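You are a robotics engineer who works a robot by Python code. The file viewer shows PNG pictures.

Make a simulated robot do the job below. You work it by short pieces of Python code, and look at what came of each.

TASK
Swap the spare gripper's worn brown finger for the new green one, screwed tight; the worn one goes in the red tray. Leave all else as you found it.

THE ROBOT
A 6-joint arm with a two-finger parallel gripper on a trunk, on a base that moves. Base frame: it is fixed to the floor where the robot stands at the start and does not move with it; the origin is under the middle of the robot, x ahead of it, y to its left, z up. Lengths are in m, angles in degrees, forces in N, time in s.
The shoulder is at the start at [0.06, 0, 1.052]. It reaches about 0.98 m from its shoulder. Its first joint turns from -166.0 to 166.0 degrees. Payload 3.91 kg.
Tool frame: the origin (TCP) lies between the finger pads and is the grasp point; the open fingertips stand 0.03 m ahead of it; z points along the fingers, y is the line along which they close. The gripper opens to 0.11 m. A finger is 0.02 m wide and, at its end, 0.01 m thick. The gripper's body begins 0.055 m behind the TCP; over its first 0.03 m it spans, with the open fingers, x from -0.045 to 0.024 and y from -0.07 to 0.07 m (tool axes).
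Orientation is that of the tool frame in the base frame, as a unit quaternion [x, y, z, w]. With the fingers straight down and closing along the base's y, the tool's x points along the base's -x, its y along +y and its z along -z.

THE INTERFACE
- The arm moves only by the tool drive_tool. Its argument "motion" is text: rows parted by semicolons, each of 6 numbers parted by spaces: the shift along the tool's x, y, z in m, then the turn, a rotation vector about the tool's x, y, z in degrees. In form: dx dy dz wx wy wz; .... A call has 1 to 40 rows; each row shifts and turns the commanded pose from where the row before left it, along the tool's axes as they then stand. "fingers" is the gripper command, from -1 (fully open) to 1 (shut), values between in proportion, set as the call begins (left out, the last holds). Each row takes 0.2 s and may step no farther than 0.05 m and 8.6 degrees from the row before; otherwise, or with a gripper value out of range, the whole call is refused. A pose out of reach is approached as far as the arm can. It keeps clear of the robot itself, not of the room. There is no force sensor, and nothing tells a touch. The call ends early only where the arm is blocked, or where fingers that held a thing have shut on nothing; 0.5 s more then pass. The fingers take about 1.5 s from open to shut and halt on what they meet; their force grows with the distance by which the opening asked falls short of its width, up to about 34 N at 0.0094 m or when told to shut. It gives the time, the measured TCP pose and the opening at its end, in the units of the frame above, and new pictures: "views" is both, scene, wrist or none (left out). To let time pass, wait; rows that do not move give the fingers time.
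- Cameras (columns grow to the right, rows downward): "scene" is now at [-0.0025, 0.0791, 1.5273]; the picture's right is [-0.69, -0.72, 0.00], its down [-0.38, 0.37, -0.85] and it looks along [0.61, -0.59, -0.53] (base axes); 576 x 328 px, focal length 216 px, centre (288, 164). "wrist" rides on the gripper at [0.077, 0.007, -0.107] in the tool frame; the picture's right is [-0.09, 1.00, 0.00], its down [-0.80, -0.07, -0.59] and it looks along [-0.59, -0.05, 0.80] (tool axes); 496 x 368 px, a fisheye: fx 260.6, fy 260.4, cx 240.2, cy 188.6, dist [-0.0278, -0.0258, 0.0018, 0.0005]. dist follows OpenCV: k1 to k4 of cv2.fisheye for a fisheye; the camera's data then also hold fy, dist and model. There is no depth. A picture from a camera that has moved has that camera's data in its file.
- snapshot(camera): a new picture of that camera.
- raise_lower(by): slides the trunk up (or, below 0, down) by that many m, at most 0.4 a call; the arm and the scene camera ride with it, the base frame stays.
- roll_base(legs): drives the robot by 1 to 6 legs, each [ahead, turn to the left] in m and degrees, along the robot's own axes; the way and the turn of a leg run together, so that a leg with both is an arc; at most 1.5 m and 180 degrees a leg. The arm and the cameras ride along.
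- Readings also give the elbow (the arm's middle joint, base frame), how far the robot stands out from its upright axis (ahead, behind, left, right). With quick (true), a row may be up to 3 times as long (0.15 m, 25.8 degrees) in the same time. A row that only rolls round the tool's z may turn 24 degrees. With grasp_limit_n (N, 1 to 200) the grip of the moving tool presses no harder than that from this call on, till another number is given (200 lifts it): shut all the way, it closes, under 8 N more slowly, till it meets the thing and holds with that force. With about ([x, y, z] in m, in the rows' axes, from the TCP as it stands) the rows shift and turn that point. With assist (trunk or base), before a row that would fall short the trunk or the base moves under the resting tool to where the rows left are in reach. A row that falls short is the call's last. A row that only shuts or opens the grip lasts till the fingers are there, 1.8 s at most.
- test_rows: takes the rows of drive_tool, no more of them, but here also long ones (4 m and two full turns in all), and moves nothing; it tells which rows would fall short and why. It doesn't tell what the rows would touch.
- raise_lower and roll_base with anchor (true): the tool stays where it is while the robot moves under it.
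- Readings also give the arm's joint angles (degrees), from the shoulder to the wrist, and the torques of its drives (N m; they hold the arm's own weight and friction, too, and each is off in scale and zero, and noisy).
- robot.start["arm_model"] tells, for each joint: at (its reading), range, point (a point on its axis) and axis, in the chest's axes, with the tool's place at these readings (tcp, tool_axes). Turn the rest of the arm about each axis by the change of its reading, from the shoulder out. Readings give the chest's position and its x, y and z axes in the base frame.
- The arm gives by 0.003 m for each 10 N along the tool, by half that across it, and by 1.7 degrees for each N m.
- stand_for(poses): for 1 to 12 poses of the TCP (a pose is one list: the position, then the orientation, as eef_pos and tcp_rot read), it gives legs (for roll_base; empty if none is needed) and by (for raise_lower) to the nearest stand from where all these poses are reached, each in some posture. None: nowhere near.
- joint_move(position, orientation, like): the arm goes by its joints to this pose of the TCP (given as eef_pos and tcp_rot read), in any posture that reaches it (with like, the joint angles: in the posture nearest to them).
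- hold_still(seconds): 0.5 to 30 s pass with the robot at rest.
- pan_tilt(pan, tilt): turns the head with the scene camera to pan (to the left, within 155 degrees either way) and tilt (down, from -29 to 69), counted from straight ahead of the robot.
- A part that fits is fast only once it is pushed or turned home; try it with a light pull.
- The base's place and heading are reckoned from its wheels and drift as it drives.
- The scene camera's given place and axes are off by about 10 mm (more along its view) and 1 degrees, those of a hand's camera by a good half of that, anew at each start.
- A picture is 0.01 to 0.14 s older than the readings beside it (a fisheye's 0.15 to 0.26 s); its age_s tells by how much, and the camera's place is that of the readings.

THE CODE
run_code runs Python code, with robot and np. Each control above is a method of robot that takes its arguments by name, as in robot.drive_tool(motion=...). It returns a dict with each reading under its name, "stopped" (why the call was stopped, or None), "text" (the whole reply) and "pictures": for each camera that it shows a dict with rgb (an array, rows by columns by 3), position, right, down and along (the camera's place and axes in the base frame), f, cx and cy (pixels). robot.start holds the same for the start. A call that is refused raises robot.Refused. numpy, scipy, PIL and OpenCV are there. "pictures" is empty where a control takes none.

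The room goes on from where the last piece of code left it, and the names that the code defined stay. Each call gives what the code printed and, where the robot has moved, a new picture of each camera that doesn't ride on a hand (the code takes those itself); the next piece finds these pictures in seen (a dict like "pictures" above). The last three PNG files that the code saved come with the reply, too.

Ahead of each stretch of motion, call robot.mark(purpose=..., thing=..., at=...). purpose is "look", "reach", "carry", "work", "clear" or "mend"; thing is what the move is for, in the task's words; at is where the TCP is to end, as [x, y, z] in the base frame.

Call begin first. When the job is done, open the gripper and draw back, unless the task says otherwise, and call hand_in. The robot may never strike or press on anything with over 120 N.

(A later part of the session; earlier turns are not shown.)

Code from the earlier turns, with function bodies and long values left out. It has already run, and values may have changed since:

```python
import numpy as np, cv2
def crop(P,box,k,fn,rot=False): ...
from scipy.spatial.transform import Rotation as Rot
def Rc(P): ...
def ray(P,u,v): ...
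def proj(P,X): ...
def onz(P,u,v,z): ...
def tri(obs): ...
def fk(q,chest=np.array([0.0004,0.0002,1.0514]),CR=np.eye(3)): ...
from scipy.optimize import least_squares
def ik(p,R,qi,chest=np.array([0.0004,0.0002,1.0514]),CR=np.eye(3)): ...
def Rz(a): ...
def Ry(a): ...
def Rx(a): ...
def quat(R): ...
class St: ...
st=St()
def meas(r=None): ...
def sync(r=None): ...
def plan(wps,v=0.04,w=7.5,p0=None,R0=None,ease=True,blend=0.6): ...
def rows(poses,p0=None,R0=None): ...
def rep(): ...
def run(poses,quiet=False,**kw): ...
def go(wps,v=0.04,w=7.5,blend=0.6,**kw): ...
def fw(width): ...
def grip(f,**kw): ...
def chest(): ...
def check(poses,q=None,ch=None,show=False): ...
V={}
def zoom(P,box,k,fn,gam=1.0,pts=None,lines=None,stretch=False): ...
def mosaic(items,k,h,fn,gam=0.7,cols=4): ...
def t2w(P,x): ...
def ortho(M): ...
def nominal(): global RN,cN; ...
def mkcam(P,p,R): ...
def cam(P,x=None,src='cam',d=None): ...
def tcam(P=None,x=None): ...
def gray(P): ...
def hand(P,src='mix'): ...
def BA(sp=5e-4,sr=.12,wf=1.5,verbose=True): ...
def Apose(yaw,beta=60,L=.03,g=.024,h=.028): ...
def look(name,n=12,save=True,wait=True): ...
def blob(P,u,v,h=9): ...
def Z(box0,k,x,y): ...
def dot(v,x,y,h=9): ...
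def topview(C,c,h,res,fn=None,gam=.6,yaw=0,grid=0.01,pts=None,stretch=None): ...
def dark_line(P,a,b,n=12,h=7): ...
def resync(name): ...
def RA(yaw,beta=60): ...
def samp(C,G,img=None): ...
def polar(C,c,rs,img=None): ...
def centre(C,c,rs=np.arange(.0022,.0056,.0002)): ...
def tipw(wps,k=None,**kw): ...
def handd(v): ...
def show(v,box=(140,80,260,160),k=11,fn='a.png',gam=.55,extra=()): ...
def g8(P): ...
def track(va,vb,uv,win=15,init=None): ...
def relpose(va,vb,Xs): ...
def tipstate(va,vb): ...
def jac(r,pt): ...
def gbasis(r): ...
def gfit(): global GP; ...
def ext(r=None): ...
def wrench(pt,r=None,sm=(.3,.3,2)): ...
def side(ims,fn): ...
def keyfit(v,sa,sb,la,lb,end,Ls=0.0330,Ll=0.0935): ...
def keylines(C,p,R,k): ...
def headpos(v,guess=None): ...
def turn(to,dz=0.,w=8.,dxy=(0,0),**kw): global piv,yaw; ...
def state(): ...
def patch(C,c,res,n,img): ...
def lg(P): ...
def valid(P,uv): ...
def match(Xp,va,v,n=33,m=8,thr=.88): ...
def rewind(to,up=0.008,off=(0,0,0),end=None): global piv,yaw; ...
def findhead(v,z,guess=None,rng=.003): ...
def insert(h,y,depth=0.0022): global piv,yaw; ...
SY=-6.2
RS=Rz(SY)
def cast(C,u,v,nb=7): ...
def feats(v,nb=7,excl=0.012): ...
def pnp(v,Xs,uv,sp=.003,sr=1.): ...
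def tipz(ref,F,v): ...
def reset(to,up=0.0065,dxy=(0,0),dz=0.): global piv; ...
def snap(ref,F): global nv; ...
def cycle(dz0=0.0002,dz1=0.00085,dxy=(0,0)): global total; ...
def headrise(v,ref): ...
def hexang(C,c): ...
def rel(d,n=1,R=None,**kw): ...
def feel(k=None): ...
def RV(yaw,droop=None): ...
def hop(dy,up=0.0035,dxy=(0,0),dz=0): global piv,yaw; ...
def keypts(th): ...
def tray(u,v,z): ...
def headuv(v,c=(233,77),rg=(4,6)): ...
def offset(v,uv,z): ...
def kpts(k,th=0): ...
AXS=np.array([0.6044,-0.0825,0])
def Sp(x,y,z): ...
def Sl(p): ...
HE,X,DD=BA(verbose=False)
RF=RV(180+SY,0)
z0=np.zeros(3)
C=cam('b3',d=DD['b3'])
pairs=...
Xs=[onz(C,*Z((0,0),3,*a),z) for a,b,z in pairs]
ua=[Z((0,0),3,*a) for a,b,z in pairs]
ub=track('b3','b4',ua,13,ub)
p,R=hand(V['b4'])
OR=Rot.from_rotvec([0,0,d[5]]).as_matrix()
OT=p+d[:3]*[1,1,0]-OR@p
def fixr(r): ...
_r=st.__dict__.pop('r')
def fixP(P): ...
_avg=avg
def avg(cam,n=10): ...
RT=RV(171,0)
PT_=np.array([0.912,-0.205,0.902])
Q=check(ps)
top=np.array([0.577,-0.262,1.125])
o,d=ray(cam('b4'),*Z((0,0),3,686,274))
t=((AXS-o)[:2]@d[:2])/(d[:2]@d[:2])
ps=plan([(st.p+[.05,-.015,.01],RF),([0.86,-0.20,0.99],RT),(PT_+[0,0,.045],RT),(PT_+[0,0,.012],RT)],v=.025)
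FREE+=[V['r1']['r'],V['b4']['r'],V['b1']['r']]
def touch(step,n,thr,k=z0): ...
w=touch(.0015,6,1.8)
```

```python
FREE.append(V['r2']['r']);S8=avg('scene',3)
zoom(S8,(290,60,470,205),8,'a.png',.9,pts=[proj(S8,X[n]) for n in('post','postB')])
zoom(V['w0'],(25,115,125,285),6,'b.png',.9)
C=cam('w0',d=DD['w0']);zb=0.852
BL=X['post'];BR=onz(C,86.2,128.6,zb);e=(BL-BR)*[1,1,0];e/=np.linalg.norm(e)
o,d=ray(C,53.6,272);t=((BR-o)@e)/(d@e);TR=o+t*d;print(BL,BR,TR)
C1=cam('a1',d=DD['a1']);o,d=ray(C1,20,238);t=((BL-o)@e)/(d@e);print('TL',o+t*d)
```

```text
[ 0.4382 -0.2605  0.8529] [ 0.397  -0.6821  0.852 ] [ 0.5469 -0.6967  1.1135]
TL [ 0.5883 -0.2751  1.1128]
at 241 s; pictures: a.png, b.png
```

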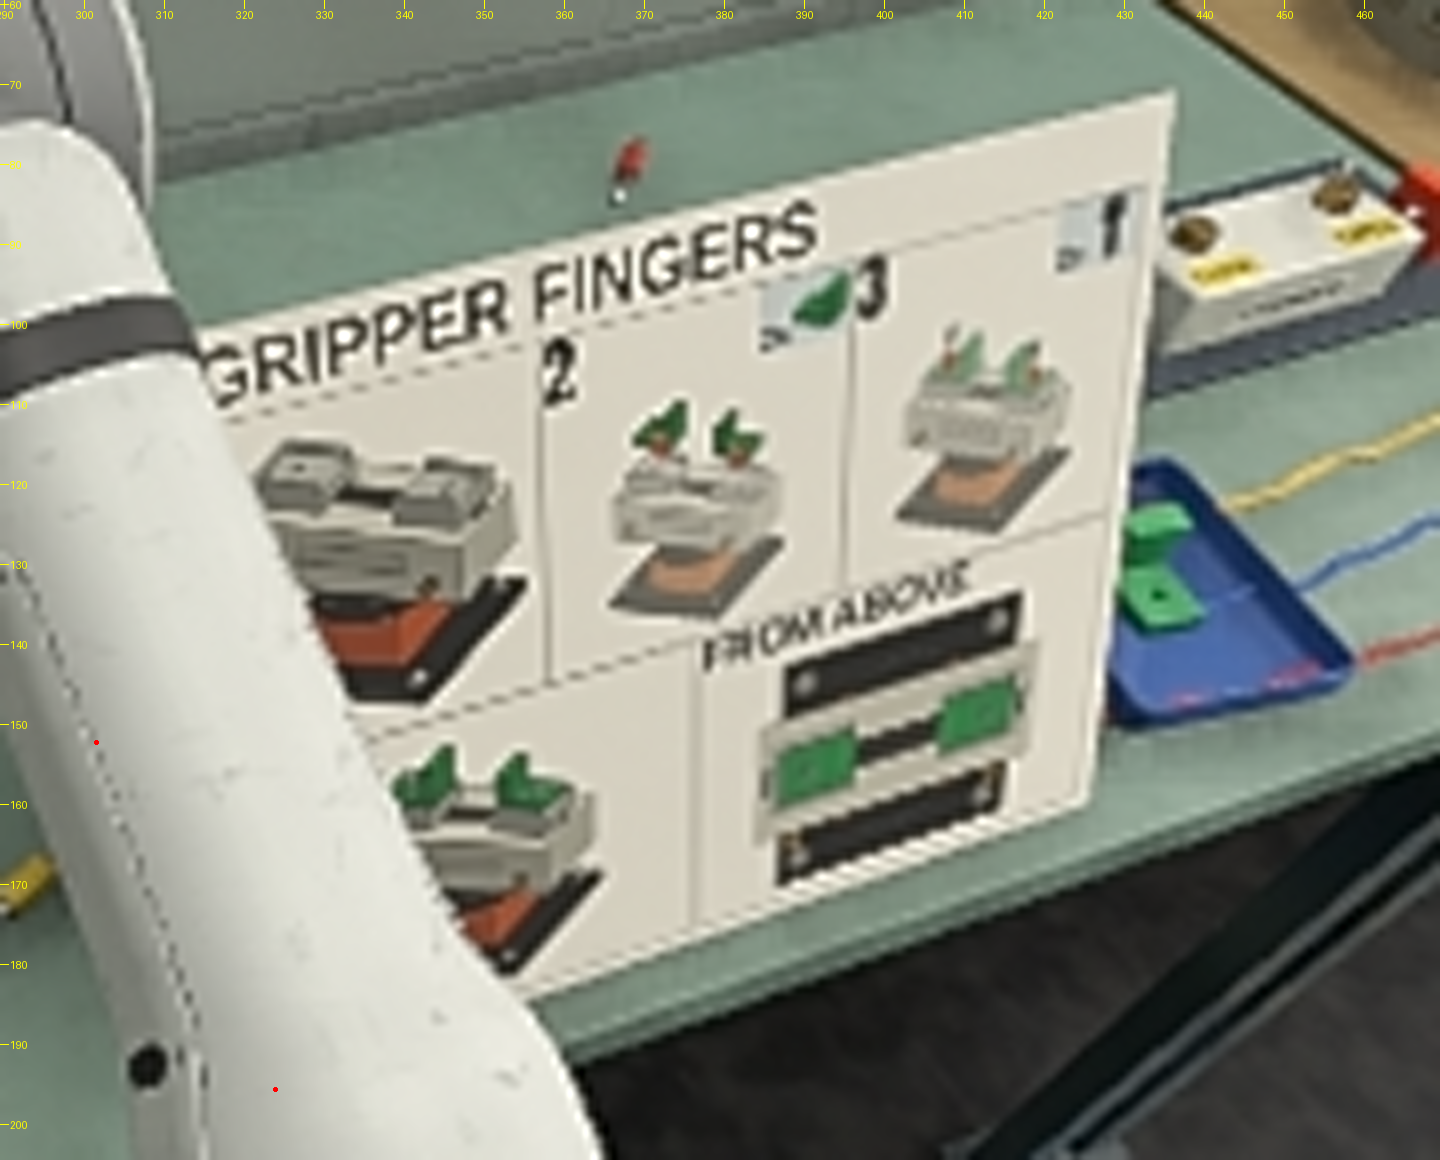

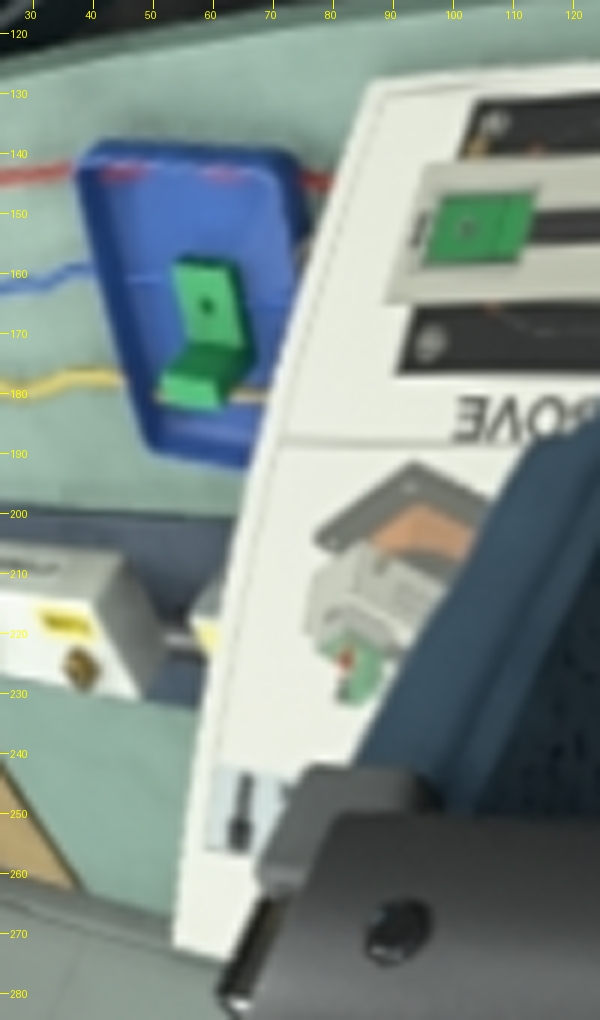

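```python
TL=np.array([0.5883,-0.2751,1.113])
PO=np.array([BL+(BR-BL)*a+(TL-BL)*b for a in np.linspace(0,1,30) for b in np.linspace(0,1,22)])
cr=np.array([0.803,-0.066,0.852]);ce=np.array([0.07,0.43,0]);cu=np.array([0.15,-0.024,0.262])
PO=np.r_[PO,[cr+ce*a+cu*b for a in np.linspace(0,1,30) for b in np.linspace(0,1,22)]]
def boxd(L,lo,hi): return np.linalg.norm(np.maximum(0,np.maximum(np.array(lo)-L,L-np.array(hi))),axis=1).min()
def segd(a,b):
    t=((PO-a)@(b-a)/((b-a)@(b-a))).clip(0,1);return np.linalg.norm(PO-a-np.outer(t,b-a),axis=1).min()
def clear(Q):
    o=[]
    for q in Q:
        p,R,pts=fk(q,*chest());L=(PO-p)@R
        o.append([boxd(L,(-.012,-.045,-.055),(.045,.045,.045)),boxd(L,(-.045,-.07,-.135),(.03,.07,-.055)),boxd(L,(.03,-.015,-.17),(.105,.03,-.085)),segd(p-.13*R[:,2],pts[5])-.05,segd(pts[4],pts[5])-.045,segd(pts[1],pts[3])-.075])
    o=np.array(o);print('clear fingers/body/cam/wrist/forearm/upper',o.min(0).round(3),o.argmin(0))
C=cam('w0',d=DD['w0']);gh=onz(C,59.0,165.5,.864);gt=onz(C,56.6,180,.890);print(gh,gt,np.degrees(np.arctan2(*(gt-gh)[1::-1])))
RG=RV(80,0);PG=np.r_[gt[:2],0.896];resync('r2')
wp=[(st.p+[0,0,.06],st.R),([0.74,-0.21,1.17],RV(160,0)),([0.66,-0.30,1.215],RV(145,0)),([0.53,-0.66,1.215],RV(105,0)),([0.47,-0.81,1.17],RV(88,0)),([0.475,-0.815,1.03],RG),(PG+[0,0,.06],RG)]
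ps=plan(wp,v=.04);Q=check(ps+[(PG,RG)]);clear(Q);print(len(ps),robot.test_rows(motion=rows(ps))['text'])
```

```text
[ 0.469  -0.7979  0.864 ] [ 0.4934 -0.8016  0.89  ] -8.48107358039645
ik err 0.0000 margin [118.  60.  99.  34. 164.  19.  88.] last [ 44.  56.   0.  62.   0.  62. -55.] maxstep 8.6
clear fingers/body/cam/wrist/forearm/upper [0.051 0.038 0.077 0.06  0.049 0.075] [22 32 32 32 32  0]
32 every row is in reach
at 241 s; pictures: scene
```

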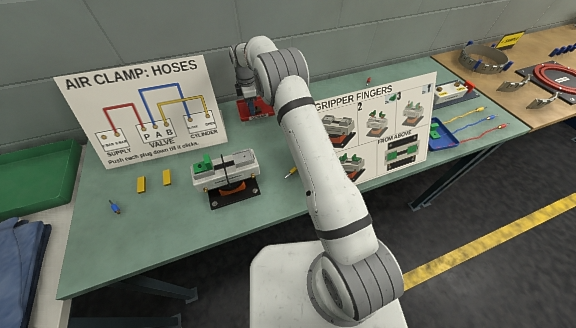

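```python
robot.mark(purpose='reach',thing='new green finger',at=list(PG))
run(ps);look('g1',14);rep();feel(z0)
topview(cam('g1'),np.r_[gh[:2],0.864]+[.008,0,0],.04,.0001,'a.png',yaw=-10,grid=.005,gam=.8);
```

```text
t 248.2 p [ 0.4962 -0.8015  0.9552] err mm [ 2.8  0.1 -0.8] rot [ 0.23 -0.02  0.36] w 0.0497 stop None
   q [44.1, 52.7, 0.0, 59.3, 0.0, 68.2, -55.6] tq [0.24, -26.02, 0.73, -7.93, 0.16, 0.0, 0.02] chest [ 0.1456 -0.1457  1.052 ]
t 248.7 p [ 0.496  -0.8015  0.9554] err mm [ 2.6  0.1 -0.6] rot [ 0.23 -0.02  0.36] w 0.0497 stop None
   q [44.1, 52.6, 0.0, 59.3, 0.0, 68.3, -55.6] tq [0.35, -26.29, 0.58, -8.58, 0.09, 0.04, 0.01] chest [ 0.1457 -0.1458  1.0519]
t 248.7 read [-109.  -718.7  -37.2] W [ 0.12  0.   -0.85 -0.11  0.01 -0.01] g 0.0497 None
at 249 s; pictures: scene, w.png, a.png
```

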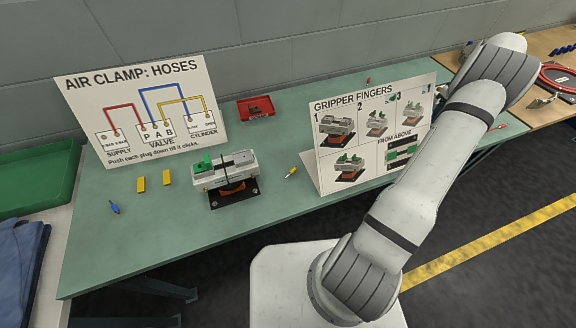

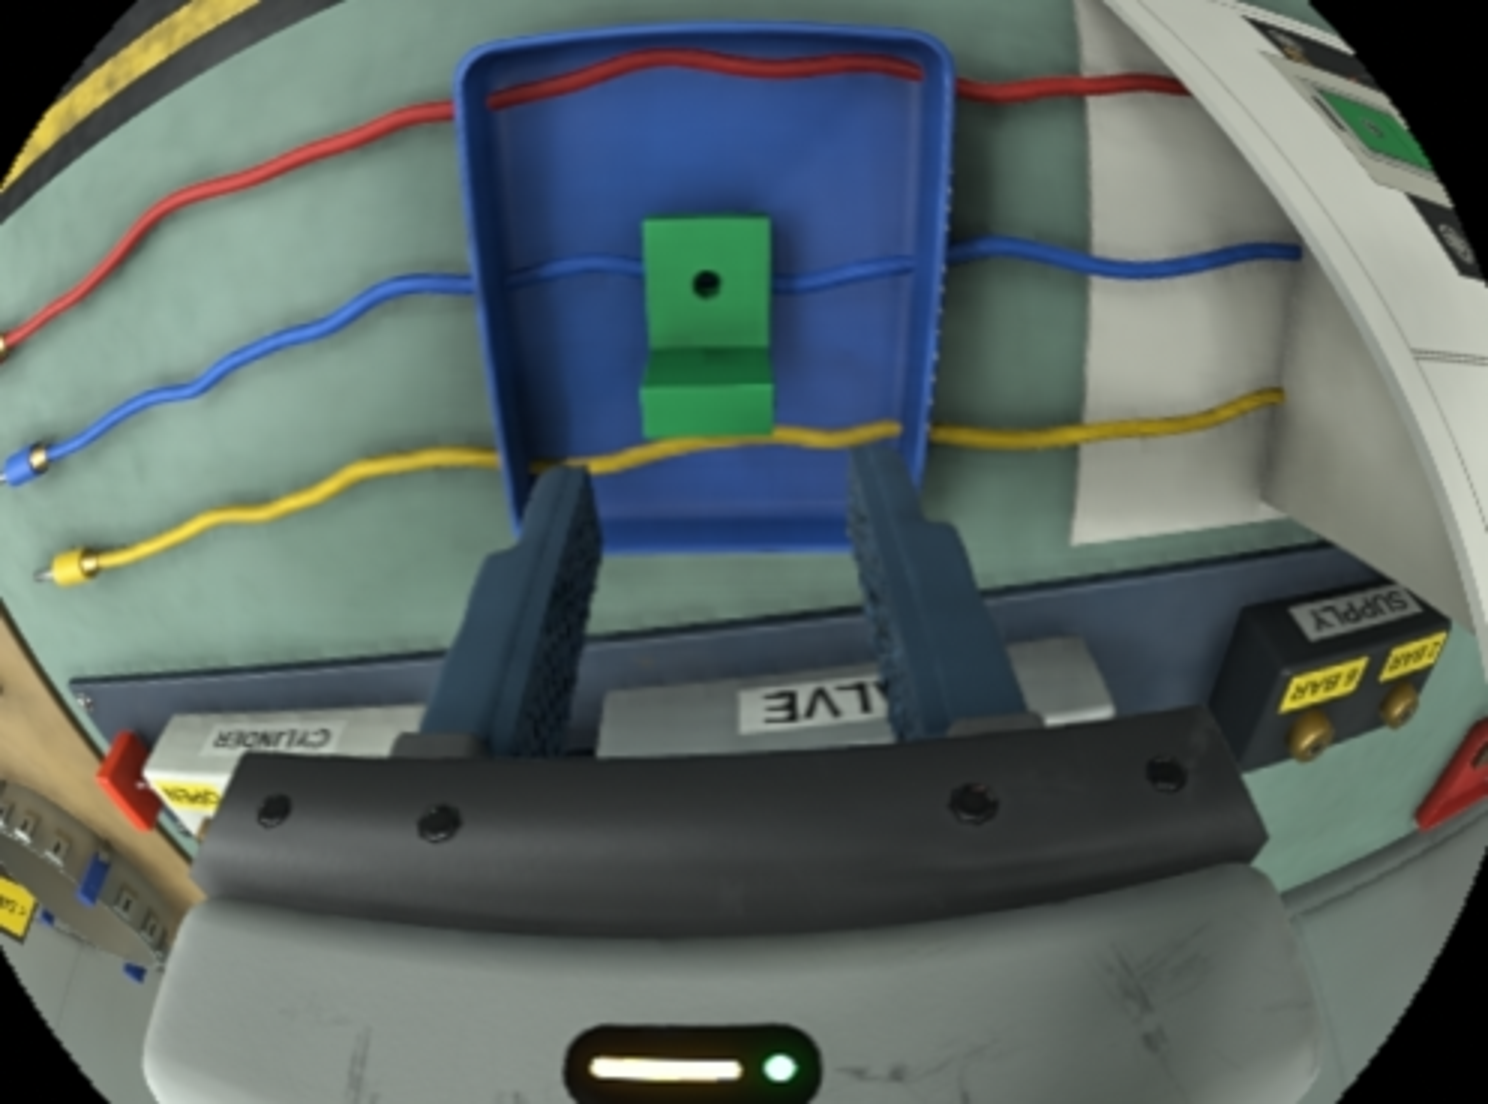

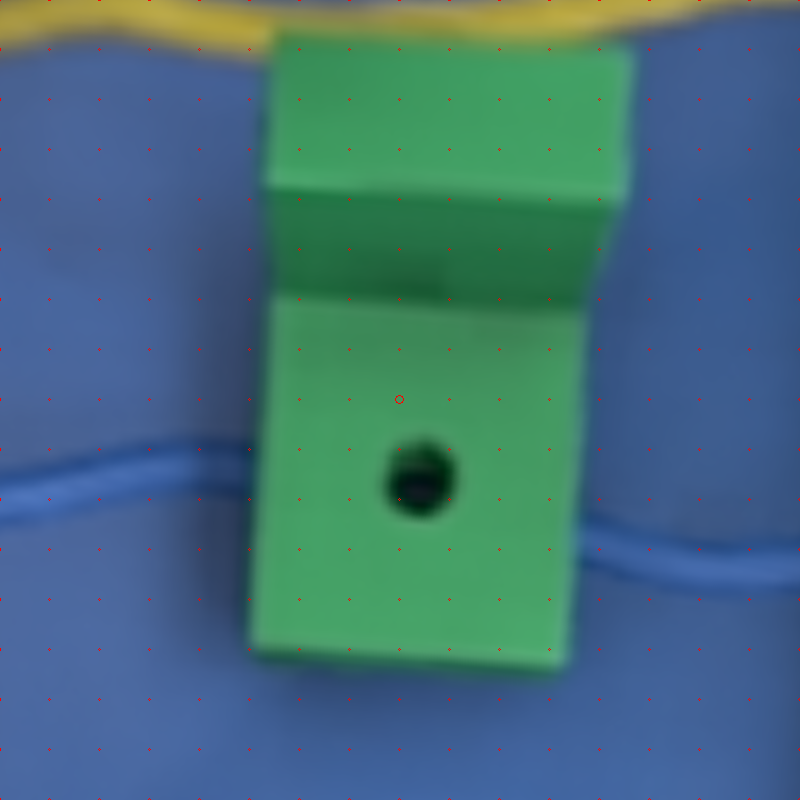

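```python
FREE.append(V['g1']['r']);resync('g1')
gh=np.r_[gh[:2],0.864]+[.008,0,0]+Rz(-10)@np.array([-.008,-.0021,0]);RG=RV(90-13.3,0);PG=gh-0.0245*RG[:,0];PG[2]=0.896
go([(PG+[0,0,.035],RG),(PG,RG)],v=.015,blend=.3)
grip(1,quiet=True);look('g2',14,False);feel(z0)
side([zoom(V[v],(185,75,295,210),7,None,.6) for v in('b2','g2')],'a.png')
```

```text
t 250.0 p [ 0.4911 -0.8069  0.8963] err mm [-1.4 -2.7  0.3] rot [ 0.01  0.11 -0.38] w 0.0497 stop None
   q [44.4, 56.5, 0.0, 61.3, -0.1, 62.1, -51.9] tq [-0.36, -27.04, 0.23, -7.44, 0.05, -0.1, 0.02] chest [ 0.1457 -0.1458  1.0519]
t 251.5 read [-113.5 -724.2  -96.2] W [-0.61  0.37  0.97 -0.1  -0.1   0.04] g 0.031 None
at 252 s; pictures: scene, a.png
```

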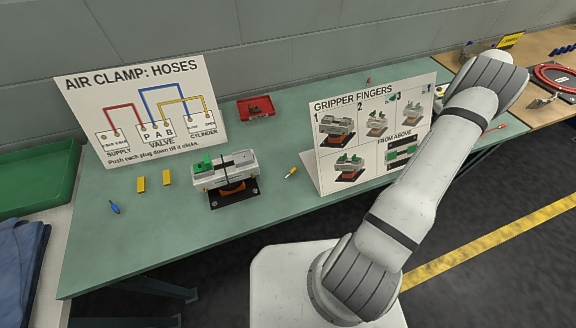

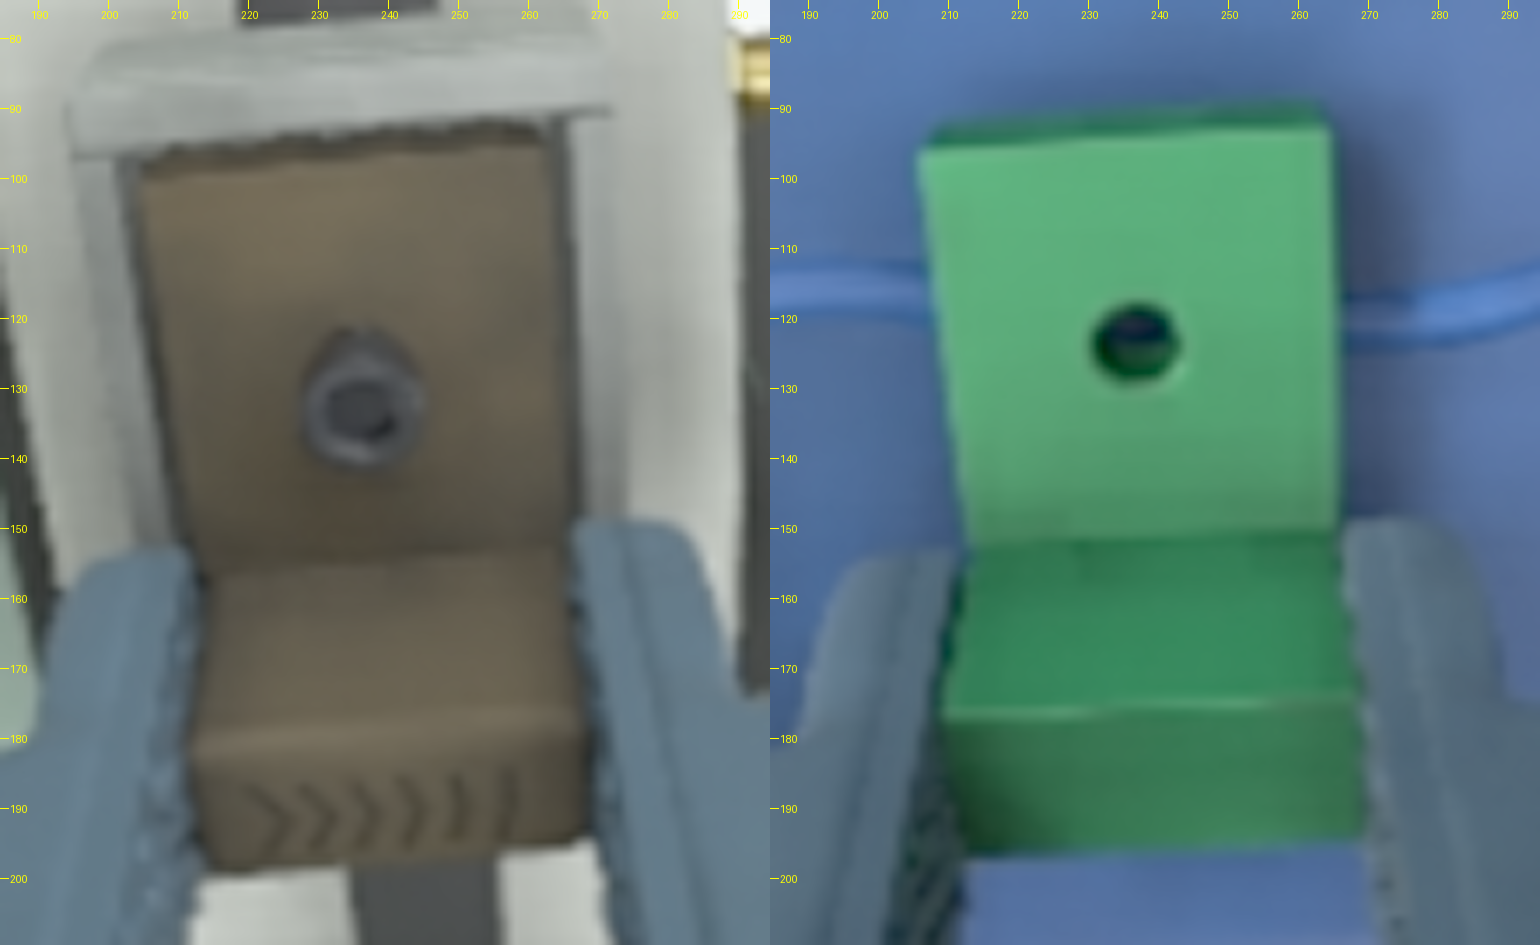

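```python
resync('g2');PF2=Sp(0,0.028,1.034)
wp=[(st.p+[0,0,.06],st.R),([0.475,-0.815,1.03],st.R),([0.47,-0.81,1.18],RV(85,0)),([0.50,-0.66,1.23],RV(110,0)),([0.575,-0.22,1.22],RV(165,0)),(Sp(0,0.028,1.15),RF),(Sp(0,0.028,1.075),RF)]
ps=plan(wp,v=.04);ps+=plan([(PF2,RF)],v=.015,p0=ps[-1][0],R0=RF);Q=check(ps);clear(Q)
robot.mark(purpose='carry',thing='new green finger into the jaw\'s pocket',at=list(Sp(0,0.026,1.018)))
run(ps);look('g3',14,False);rep();feel(z0)
zoom(V['g3'],(175,45,305,210),7,'a.png',.8);
```

```text
ik err 0.0000 margin [118.  62.  99.  29. 164.  17.  85.] last [-37.  10.   0. 118.  -0.  52. -68.] maxstep 9.5
clear fingers/body/cam/wrist/forearm/upper [0.057 0.041 0.081 0.065 0.059 0.182] [22  0  0  0  0  0]
t 258.7 p [ 0.6073 -0.0524  1.0314] err mm [-0.2  2.2 -2.6] rot [-0.31  0.18 -0.1 ] w 0.031 stop None
   q [-37.1, 10.4, 0.0, 118.4, -0.2, 51.4, -67.6] tq [0.83, -13.41, 0.17, -7.11, 0.02, -0.02, 0.02] chest [ 0.1458 -0.1456  1.052 ]
t 259.2 p [ 0.6071 -0.0525  1.0313] err mm [-0.4  2.1 -2.7] rot [-0.31  0.18 -0.1 ] w 0.031 stop None
   q [-37.1, 10.4, 0.0, 118.5, -0.3, 51.4, -67.6] tq [0.63, -12.74, 0.3, -7.25, 0.01, -0.11, 0.08] chest [ 0.1456 -0.1456  1.0519]
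t 259.2 read [ 2.1 30.2 38.7] W [-0.37  0.61  0.08 -0.02 -0.02  0.06] g 0.031 None
at 259 s; pictures: scene, a.png
```

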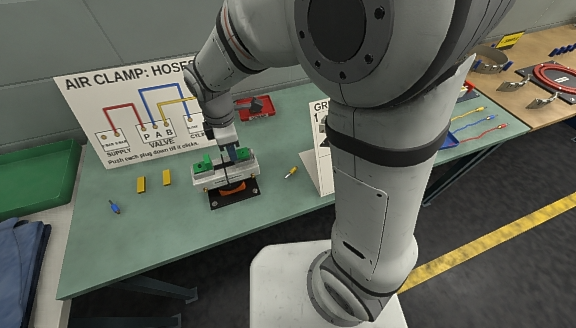

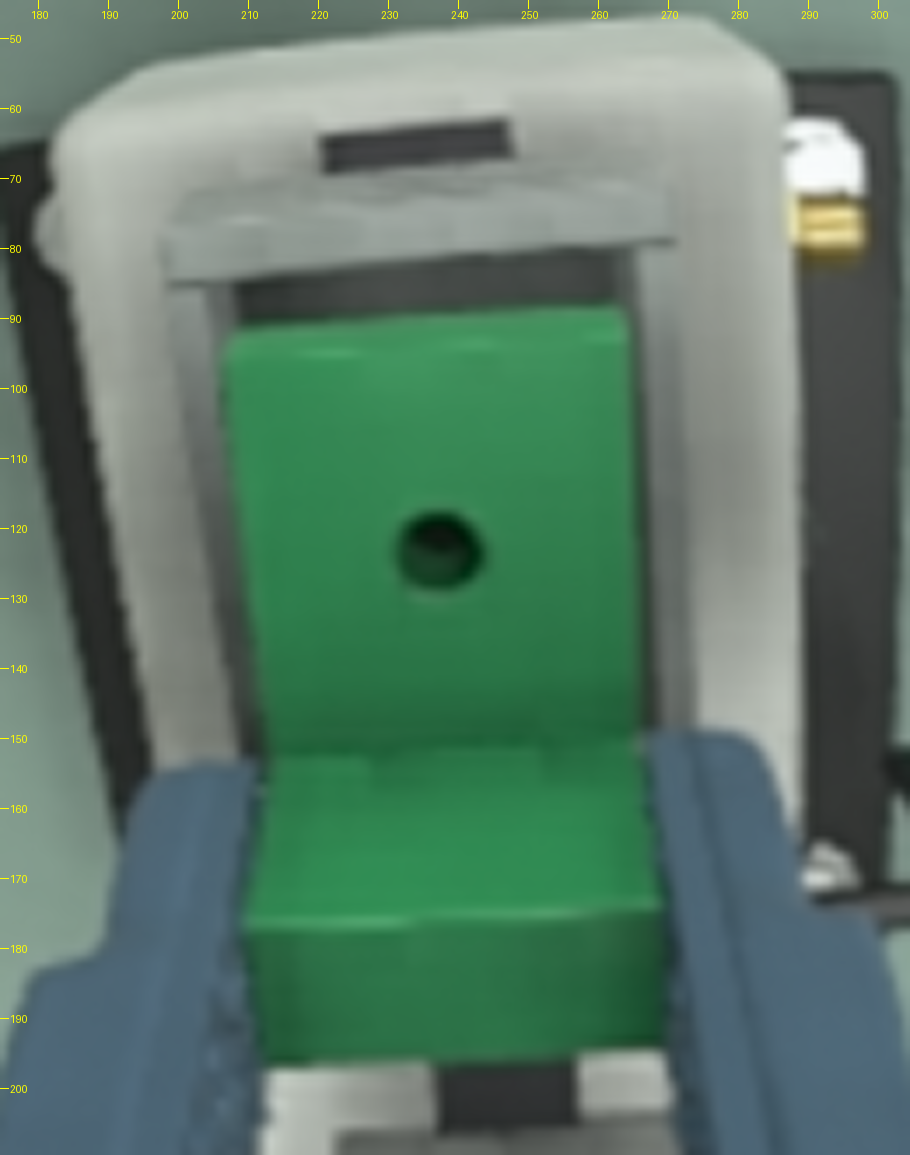

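```python
FREE.append(V['g3']['r'])
B0=(175,45)
FM=np.array([[.018,-.016,0],[.018,.016,0],[-.018,-.016,0],[-.018,.016,0],[-.018,-.016,-.026],[-.018,.016,-.026],[-.032,-.016,-.026],[-.032,.016,-.026],[0,0,0]])
FU=np.array([Z(B0,7,*a) for a in((220,358),(630,333),(268,758),(641,741),(241,925),(663,907),(263,1067),(668,1051),(440,551))])
def fpnp(C,FU,p0,R0,ms=None):
    def f(x):
        M=FM*[x[6],1,x[7]];return np.r_[(proj(C,p0+x[:3]+M@(Rot.from_rotvec(x[3:6]).as_matrix()@R0).T)-FU).ravel()/.3,x[3:5]/np.radians(.5),(x[6:]-1)/.05]
    r=least_squares(f,np.r_[np.zeros(6),1,1],x_scale=1e-3);print('finger',p0+r.x[:3],np.degrees(r.x[3:6]),r.x[6:],np.round(r.fun[:-4]*.3,1));return p0+r.x[:3],Rot.from_rotvec(r.x[3:6]).as_matrix()@R0
fh,fR=fpnp(tcam(),FU,np.array([.026,0,.033]),np.eye(3))
DD['b4']=np.zeros(6);C=cam('b4',d=DD['b4'])
zoom(C,(170,35,300,110),11,'a.png',.8)
LB=[onz(C,*Z((0,0),3,x,y),z) for x,y,z in((646,164,.963),(714,158,.963),(716,170,.963),(646,177,.963),(877,149,.856),(302,340,.853),(65,392,.852),(105,47,.872),(132,186,.856),(10,301,.872),(548,160,.96),(812,132,.96),(870,410,.933))]
for n,b in(('dOpen',(142,534)),('dClose',(191,642))):
    o,d=ray(C,*Z((0,0),3,*b));LB.append(o+d*((X[n]-o)@d))
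relpose('b4','g3',LB);p,R=handd('g3');print('hole',Sl(p+R@fh),'yaw',np.degrees(np.arctan2(*(R@fR)[1::-1,0])))
side([topview(cam(v,d=DD[v]),Sp(0,0,z),.03,.0001,None,yaw=SY,grid=.005,gam=1) for v,z in(('b4',.9775),('g3',.9815))],'b.png')
```

```text
finger [0.0252 0.0005 0.0348] [-0.1436  0.575   1.093 ] [1.0125 0.9837] [ 0.   0.   0.1 -0.   0.3 -0.  -0.2 -0.3 -0.3 -0.2  0.4 -0.5 -0.   0.5
 -0.4  0.2  0.   0.4]
g3 true-read [ 1.98 -1.12 -0.54  0.01 -0.03 -0.02] n 15 med res 0.52
hole [0.0009 0.0037 0.9963] yaw -97.37670335154402
at 259 s; pictures: a.png, b.png
```

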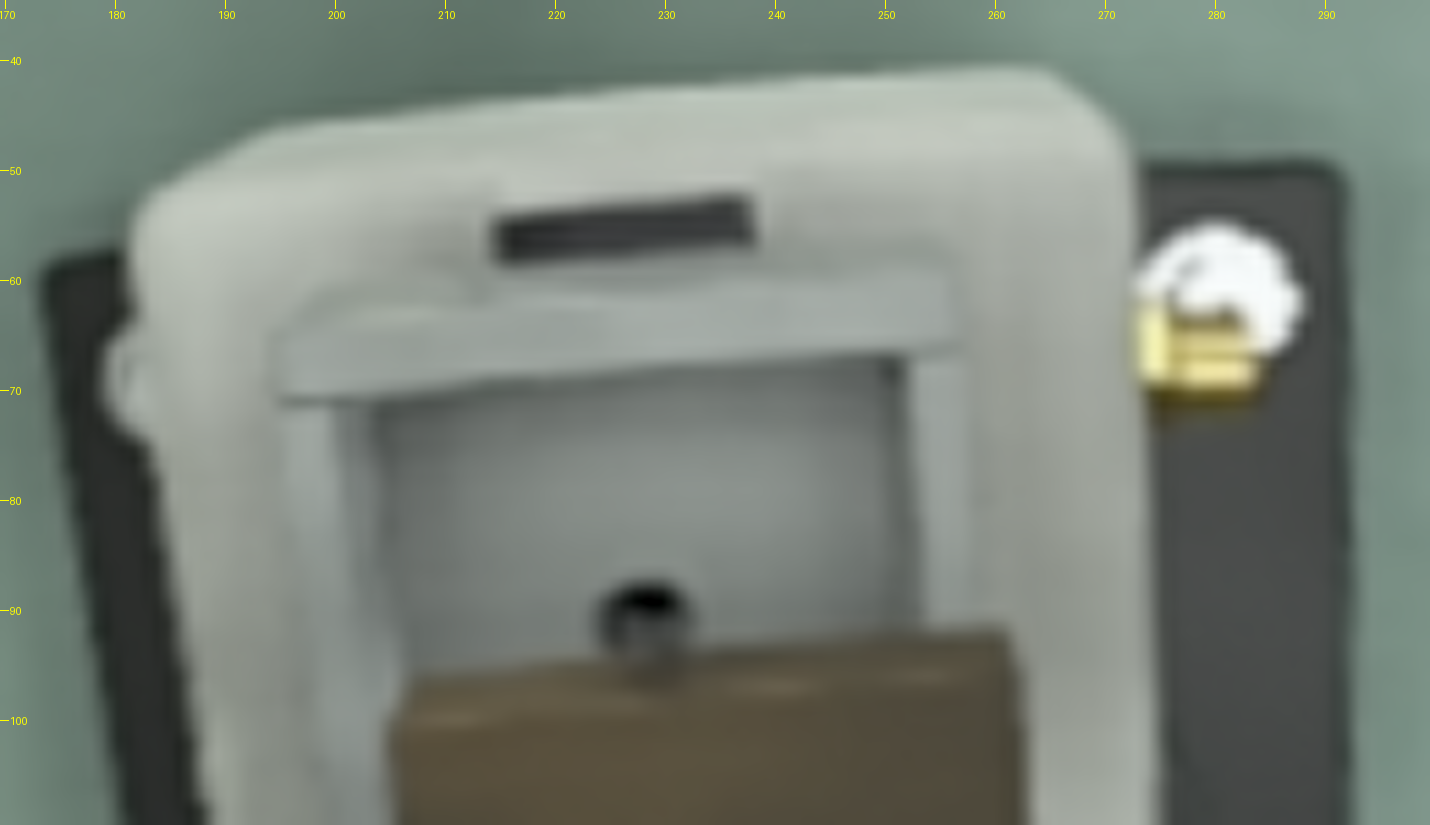

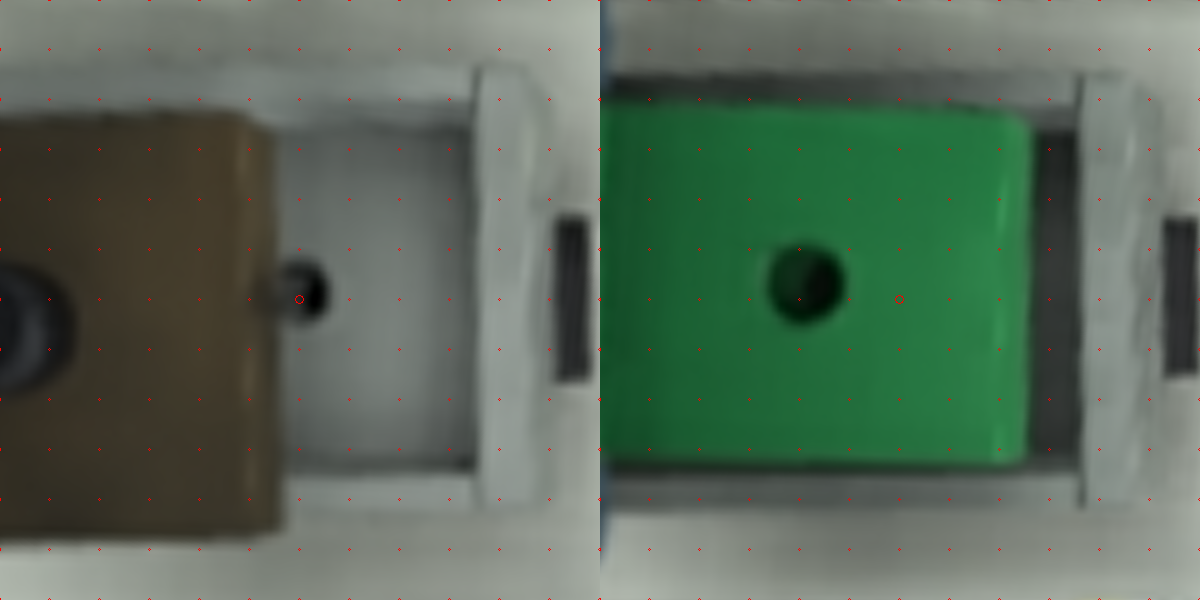

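```python
resync('g3');Rt=Rz(1.3)@st.R;Rt=RV(np.degrees(np.arctan2(Rt[1,0],Rt[0,0]))-90,0)
run(tipw([(Sp(.0007,.0012,.9935),Rt),(Sp(.0007,.0008,.9882),Rt)],k=fh,v=.003,blend=.2),quiet=True);look('g4',14,False);feel(fh)
relpose('g3','g4',LB);p,R=handd('g4');print('hole',Sl(p+R@fh),'yaw',np.degrees(np.arctan2(*(R@fR)[1::-1,0])))
side([zoom(V[v],(185,60,295,170),7,None,.6) for v in('b2','g4')],'a.png')
```

```text
t 261.0 read [-2.9 -0.1 -3.3] W [ 0.03 -0.19 -0.48  0.04  0.04  0.  ] g 0.031 None
g4 true-read [ 2.62  0.36  0.58 -0.03  0.08 -0.01] n 15 med res 0.29
hole [0.0004 0.0006 0.9897] yaw -96.04966135290242
at 261 s; pictures: scene, a.png
```

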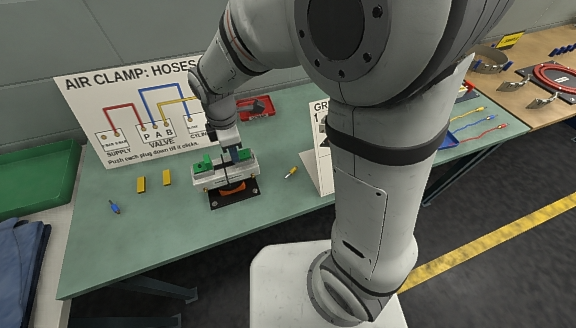

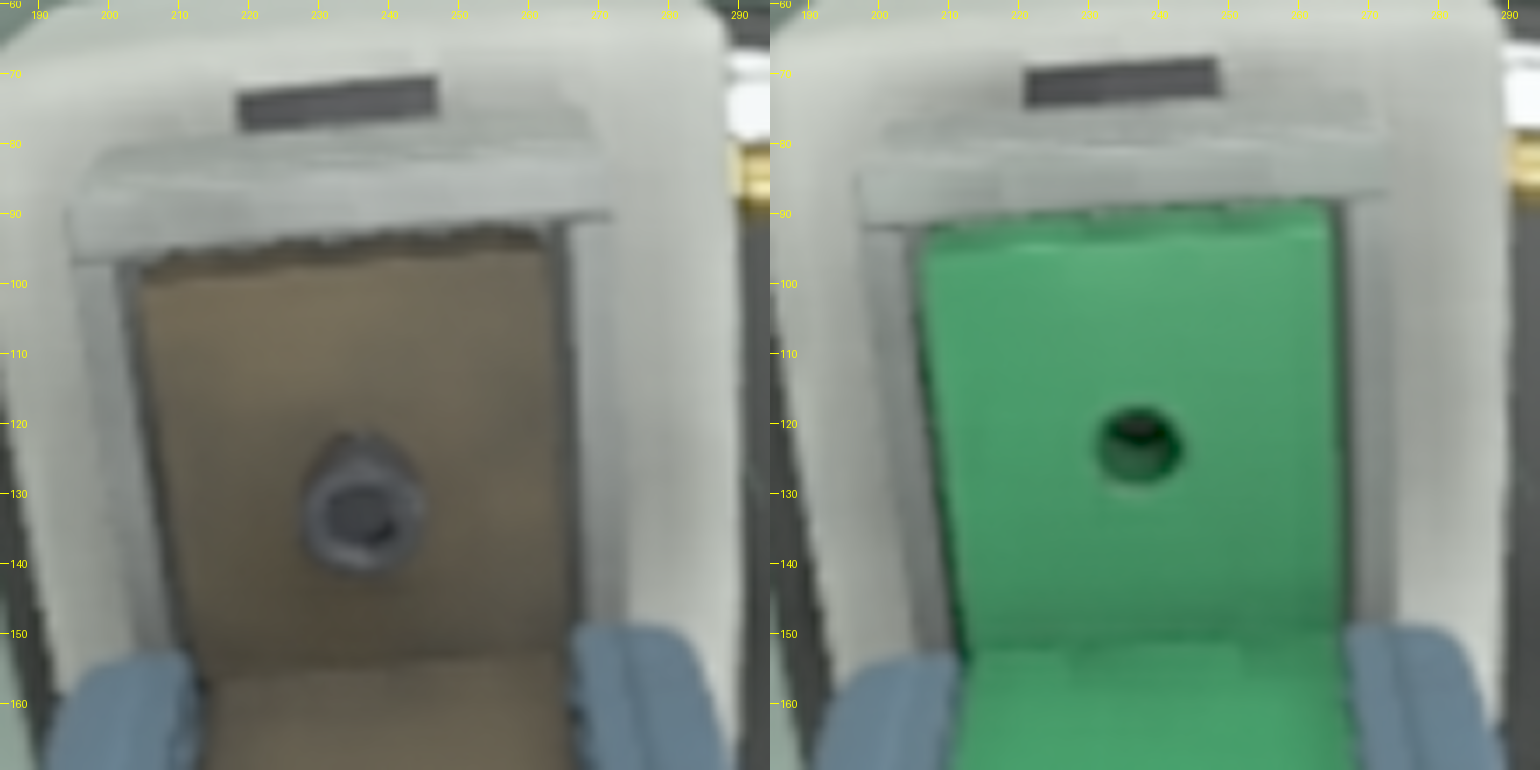

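```python
resync('g4');rel(RS@np.array([.0002,-.0004,-.0032]),3);w=touch(.001,4,2.5,fh)
look('g5',14,False);feel(fh);relpose('g4','g5',LB);p,R=handd('g5');print('hole',Sl(p+R@fh),'yaw',np.degrees(np.arctan2(*(R@fR)[1::-1,0])))
side([zoom(V[v],(185,60,295,170),7,None,.6) for v in('b2','g5')],'a.png')
```

```text
t 262.0 read [-0.8  2.1 -6.2] W [ 0.33 -0.12  1.44  0.06  0.12  0.01] g 0.031 None
t 262.3 read [-0.7  2.2 -6.6] W [-1.05 -0.19  1.13  0.26 -0.08  0.09] g 0.031 None
t 262.7 read [-0.7  2.1 -6.7] W [ 0.76  3.37  6.93 -0.1   0.18 -0.03] g 0.031 None
t 263.2 read [-0.9  1.9 -6.7] W [ 0.02  1.79  5.73 -0.01  0.   -0.04] g 0.031 None
g5 true-read [ 0.86 -1.59  0.82 -0.13  0.11 -0.03] n 15 med res 0.19
hole [0.0007 0.0003 0.9867] yaw -96.04986188624818
at 263 s; pictures: scene, a.png
```

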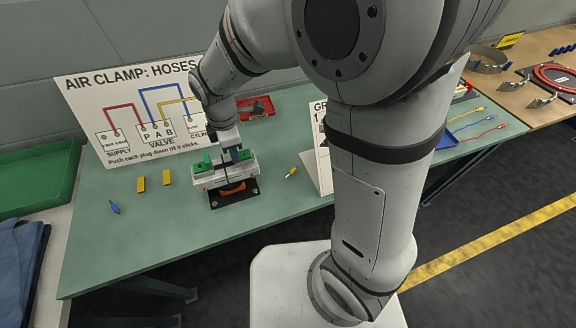

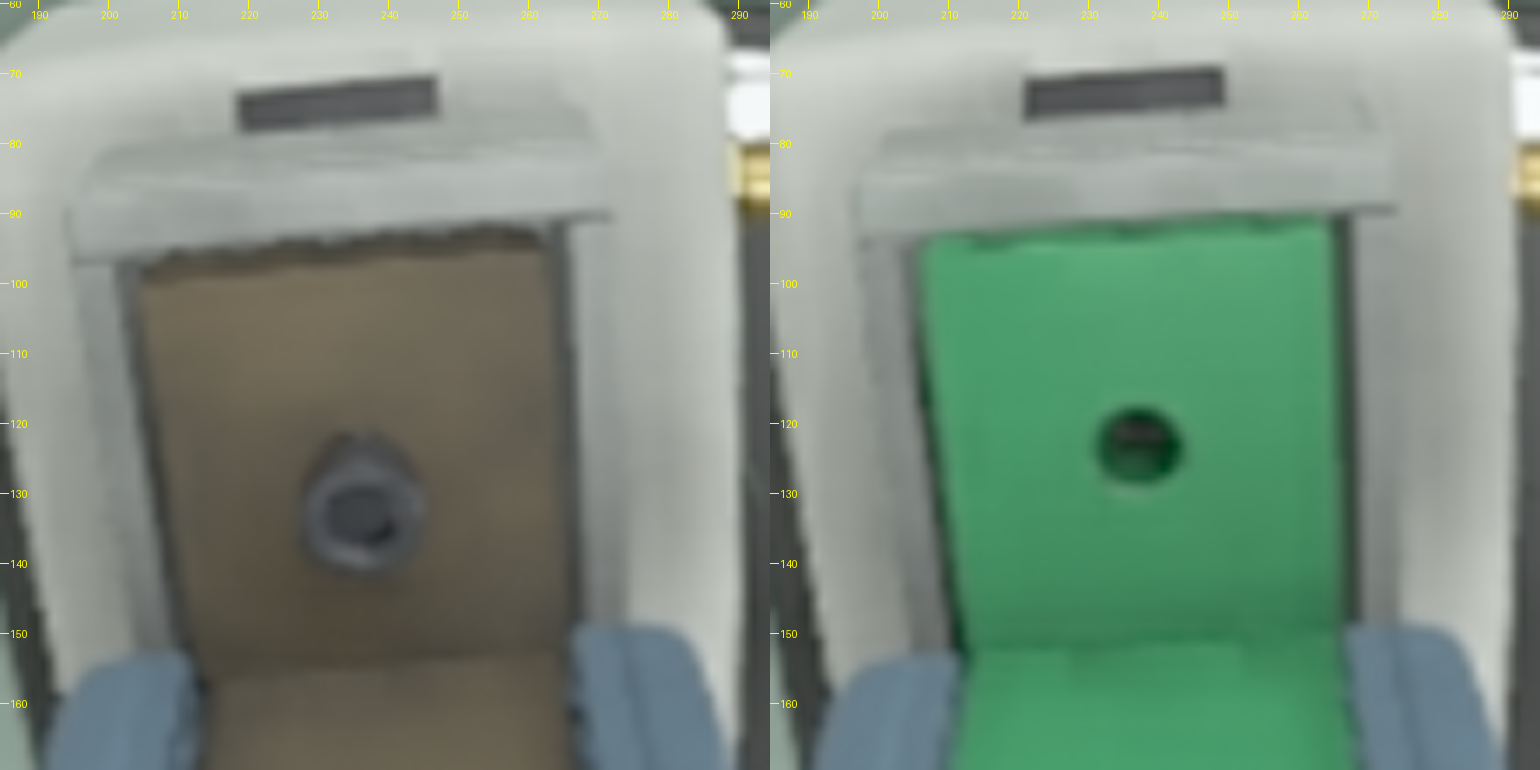

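```python
robot.mark(purpose='clear',thing='new green finger',at=list(st.p+[0,0,.045]))
run([(st.p+[0,0,.0006],st.R)],quiet=True);grip(fw(0.046),quiet=True);look('g6',12,False);resync('g6')
C=cam('r2');hole_r=onz(C,236.5,127.3,0.8615);sh=onz(C,236.7,136.6,0.8755);print(hole_r,sh)
PS=np.r_[hole_r[:2],0.8755+0.025]
robot.mark(purpose='reach',thing='the screw, standing in the worn finger',at=list(PS))
ps=plan([(st.p+[0,0,.05],st.R),([0.70,-0.10,1.075],RF),([0.87,-0.215,0.99],RT),(PS+[0,0,.035],RT)],v=.025,blend=.4);clear(check(ps))
run(ps[:4],quiet=True);run(ps[4:],fingers=fw(0.02));look('r3',16,False);rep()
C=cam('r3');side([zoom(V['g6'],(185,60,295,200),6,None,.6),zoom(C,(185,80,295,220),6,None,.5,pts=[proj(C,hole_r),proj(C,sh)])],'a.png')
```

```text
[ 0.9093 -0.2292  0.8615] [ 0.9088 -0.2298  0.8755]
ik err 0.0000 margin [127.  62.  99.  28. 164.  47.  86.] last [-16.  56.   0.  56.  -0.  68. -86.] maxstep 4.8
clear fingers/body/cam/wrist/forearm/upper [0.087 0.068 0.107 0.093 0.103 0.079] [10 12  4 16 18 18]
t 269.7 p [ 0.9071 -0.2295  0.9355] err mm [-2.2 -0.2  0. ] rot [ 0.16 -0.01  0.35] w 0.02 stop None
   q [-16.2, 55.6, 0.0, 56.7, 0.1, 67.7, -86.4] tq [-0.18, -26.75, 0.33, -7.92, 0.06, -0.18, 0.06] chest [ 0.1458 -0.1457  1.052 ]
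t 270.2 p [ 0.9074 -0.2297  0.9359] err mm [-1.9 -0.4  0.4] rot [ 0.07 -0.09  0.35] w 0.02 stop None
   q [-16.1, 55.6, 0.0, 56.7, 0.1, 67.7, -86.4] tq [0.07, -26.97, 0.32, -8.33, 0.01, -0.16, 0.06] chest [ 0.1458 -0.1457  1.0519]
at 270 s; pictures: scene, a.png
```

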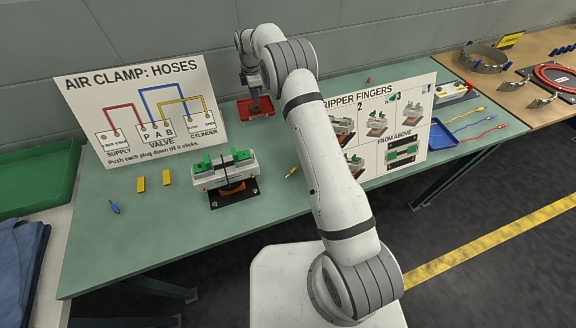

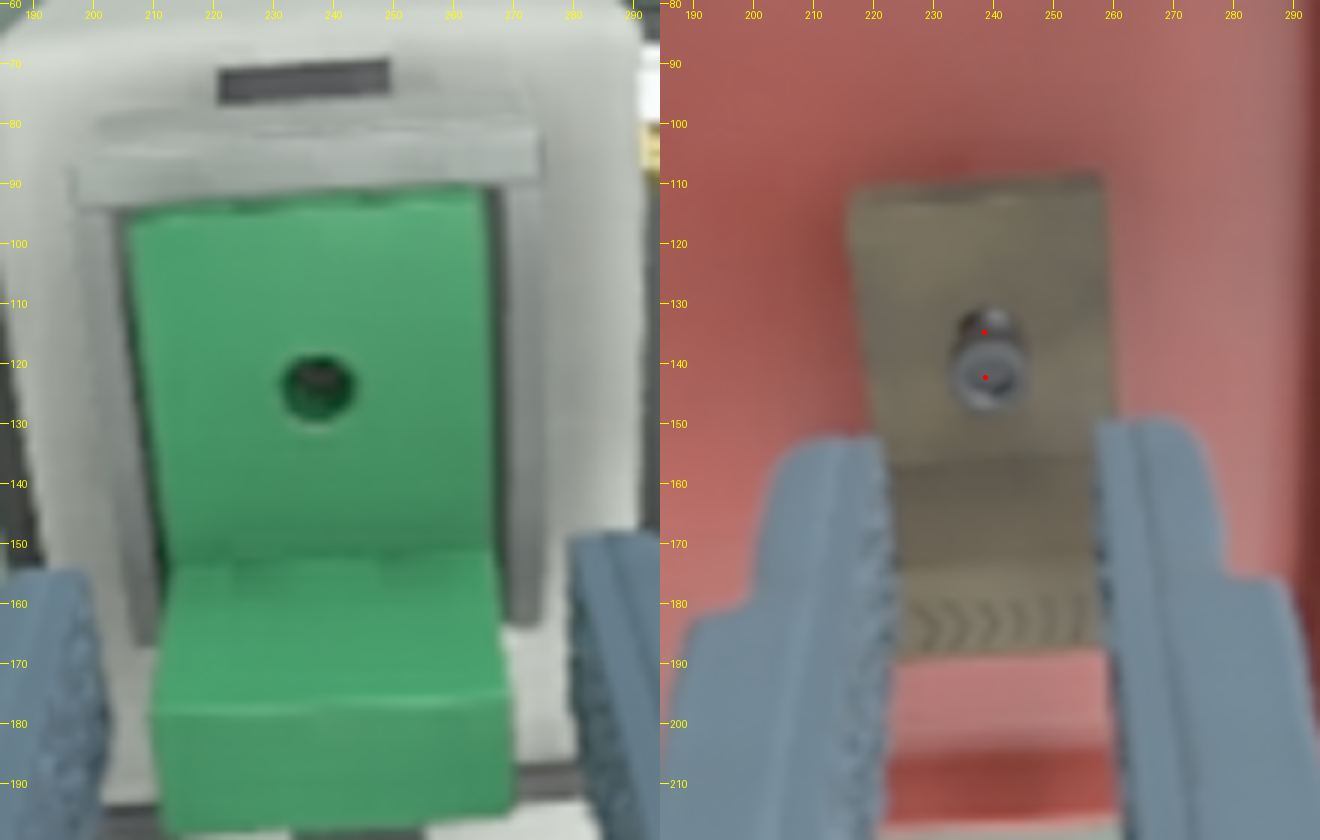

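```python
FREE.append(V['r3']['r']);resync('r3');sh=onz(cam('r3'),239.3,141.8,0.876);PS=sh+[0,0,.0245];print(sh)
go([(PS+[0,0,.02],RT),(PS,RT)],v=.01,blend=.3);look('r4',12,False);rep()
C=cam('r4');zoom(C,(195,115,285,205),10,'a.png',.5,pts=[proj(C,sh),proj(tcam(),np.array([0,0,.0245]))]);print(proj(C,sh),proj(tcam(),np.array([0,0,.0245])))
```

```text
[ 0.9083 -0.2303  0.876 ]
t 271.6 p [ 0.9098 -0.2314  0.9023] err mm [ 1.5 -1.1  1.8] rot [ 0.07 -0.09 -0.23] w 0.02 stop None
   q [-16.0, 58.0, 0.0, 57.4, 0.1, 64.4, -86.0] tq [0.24, -26.93, 0.63, -7.52, 0.0, -0.1, 0.04] chest [ 0.1458 -0.1457  1.052 ]
t 272.1 p [ 0.9098 -0.2314  0.9024] err mm [ 1.5 -1.1  1.9] rot [ 0.07 -0.09 -0.23] w 0.02 stop None
   q [-16.0, 58.0, 0.0, 57.4, 0.1, 64.4, -86.0] tq [0.39, -27.17, 0.32, -7.83, 0.12, -0.12, 0.08] chest [ 0.1458 -0.1457  1.0519]
[243.4334 169.2496] [240.086  170.3324]
at 272 s; pictures: scene, a.png
```

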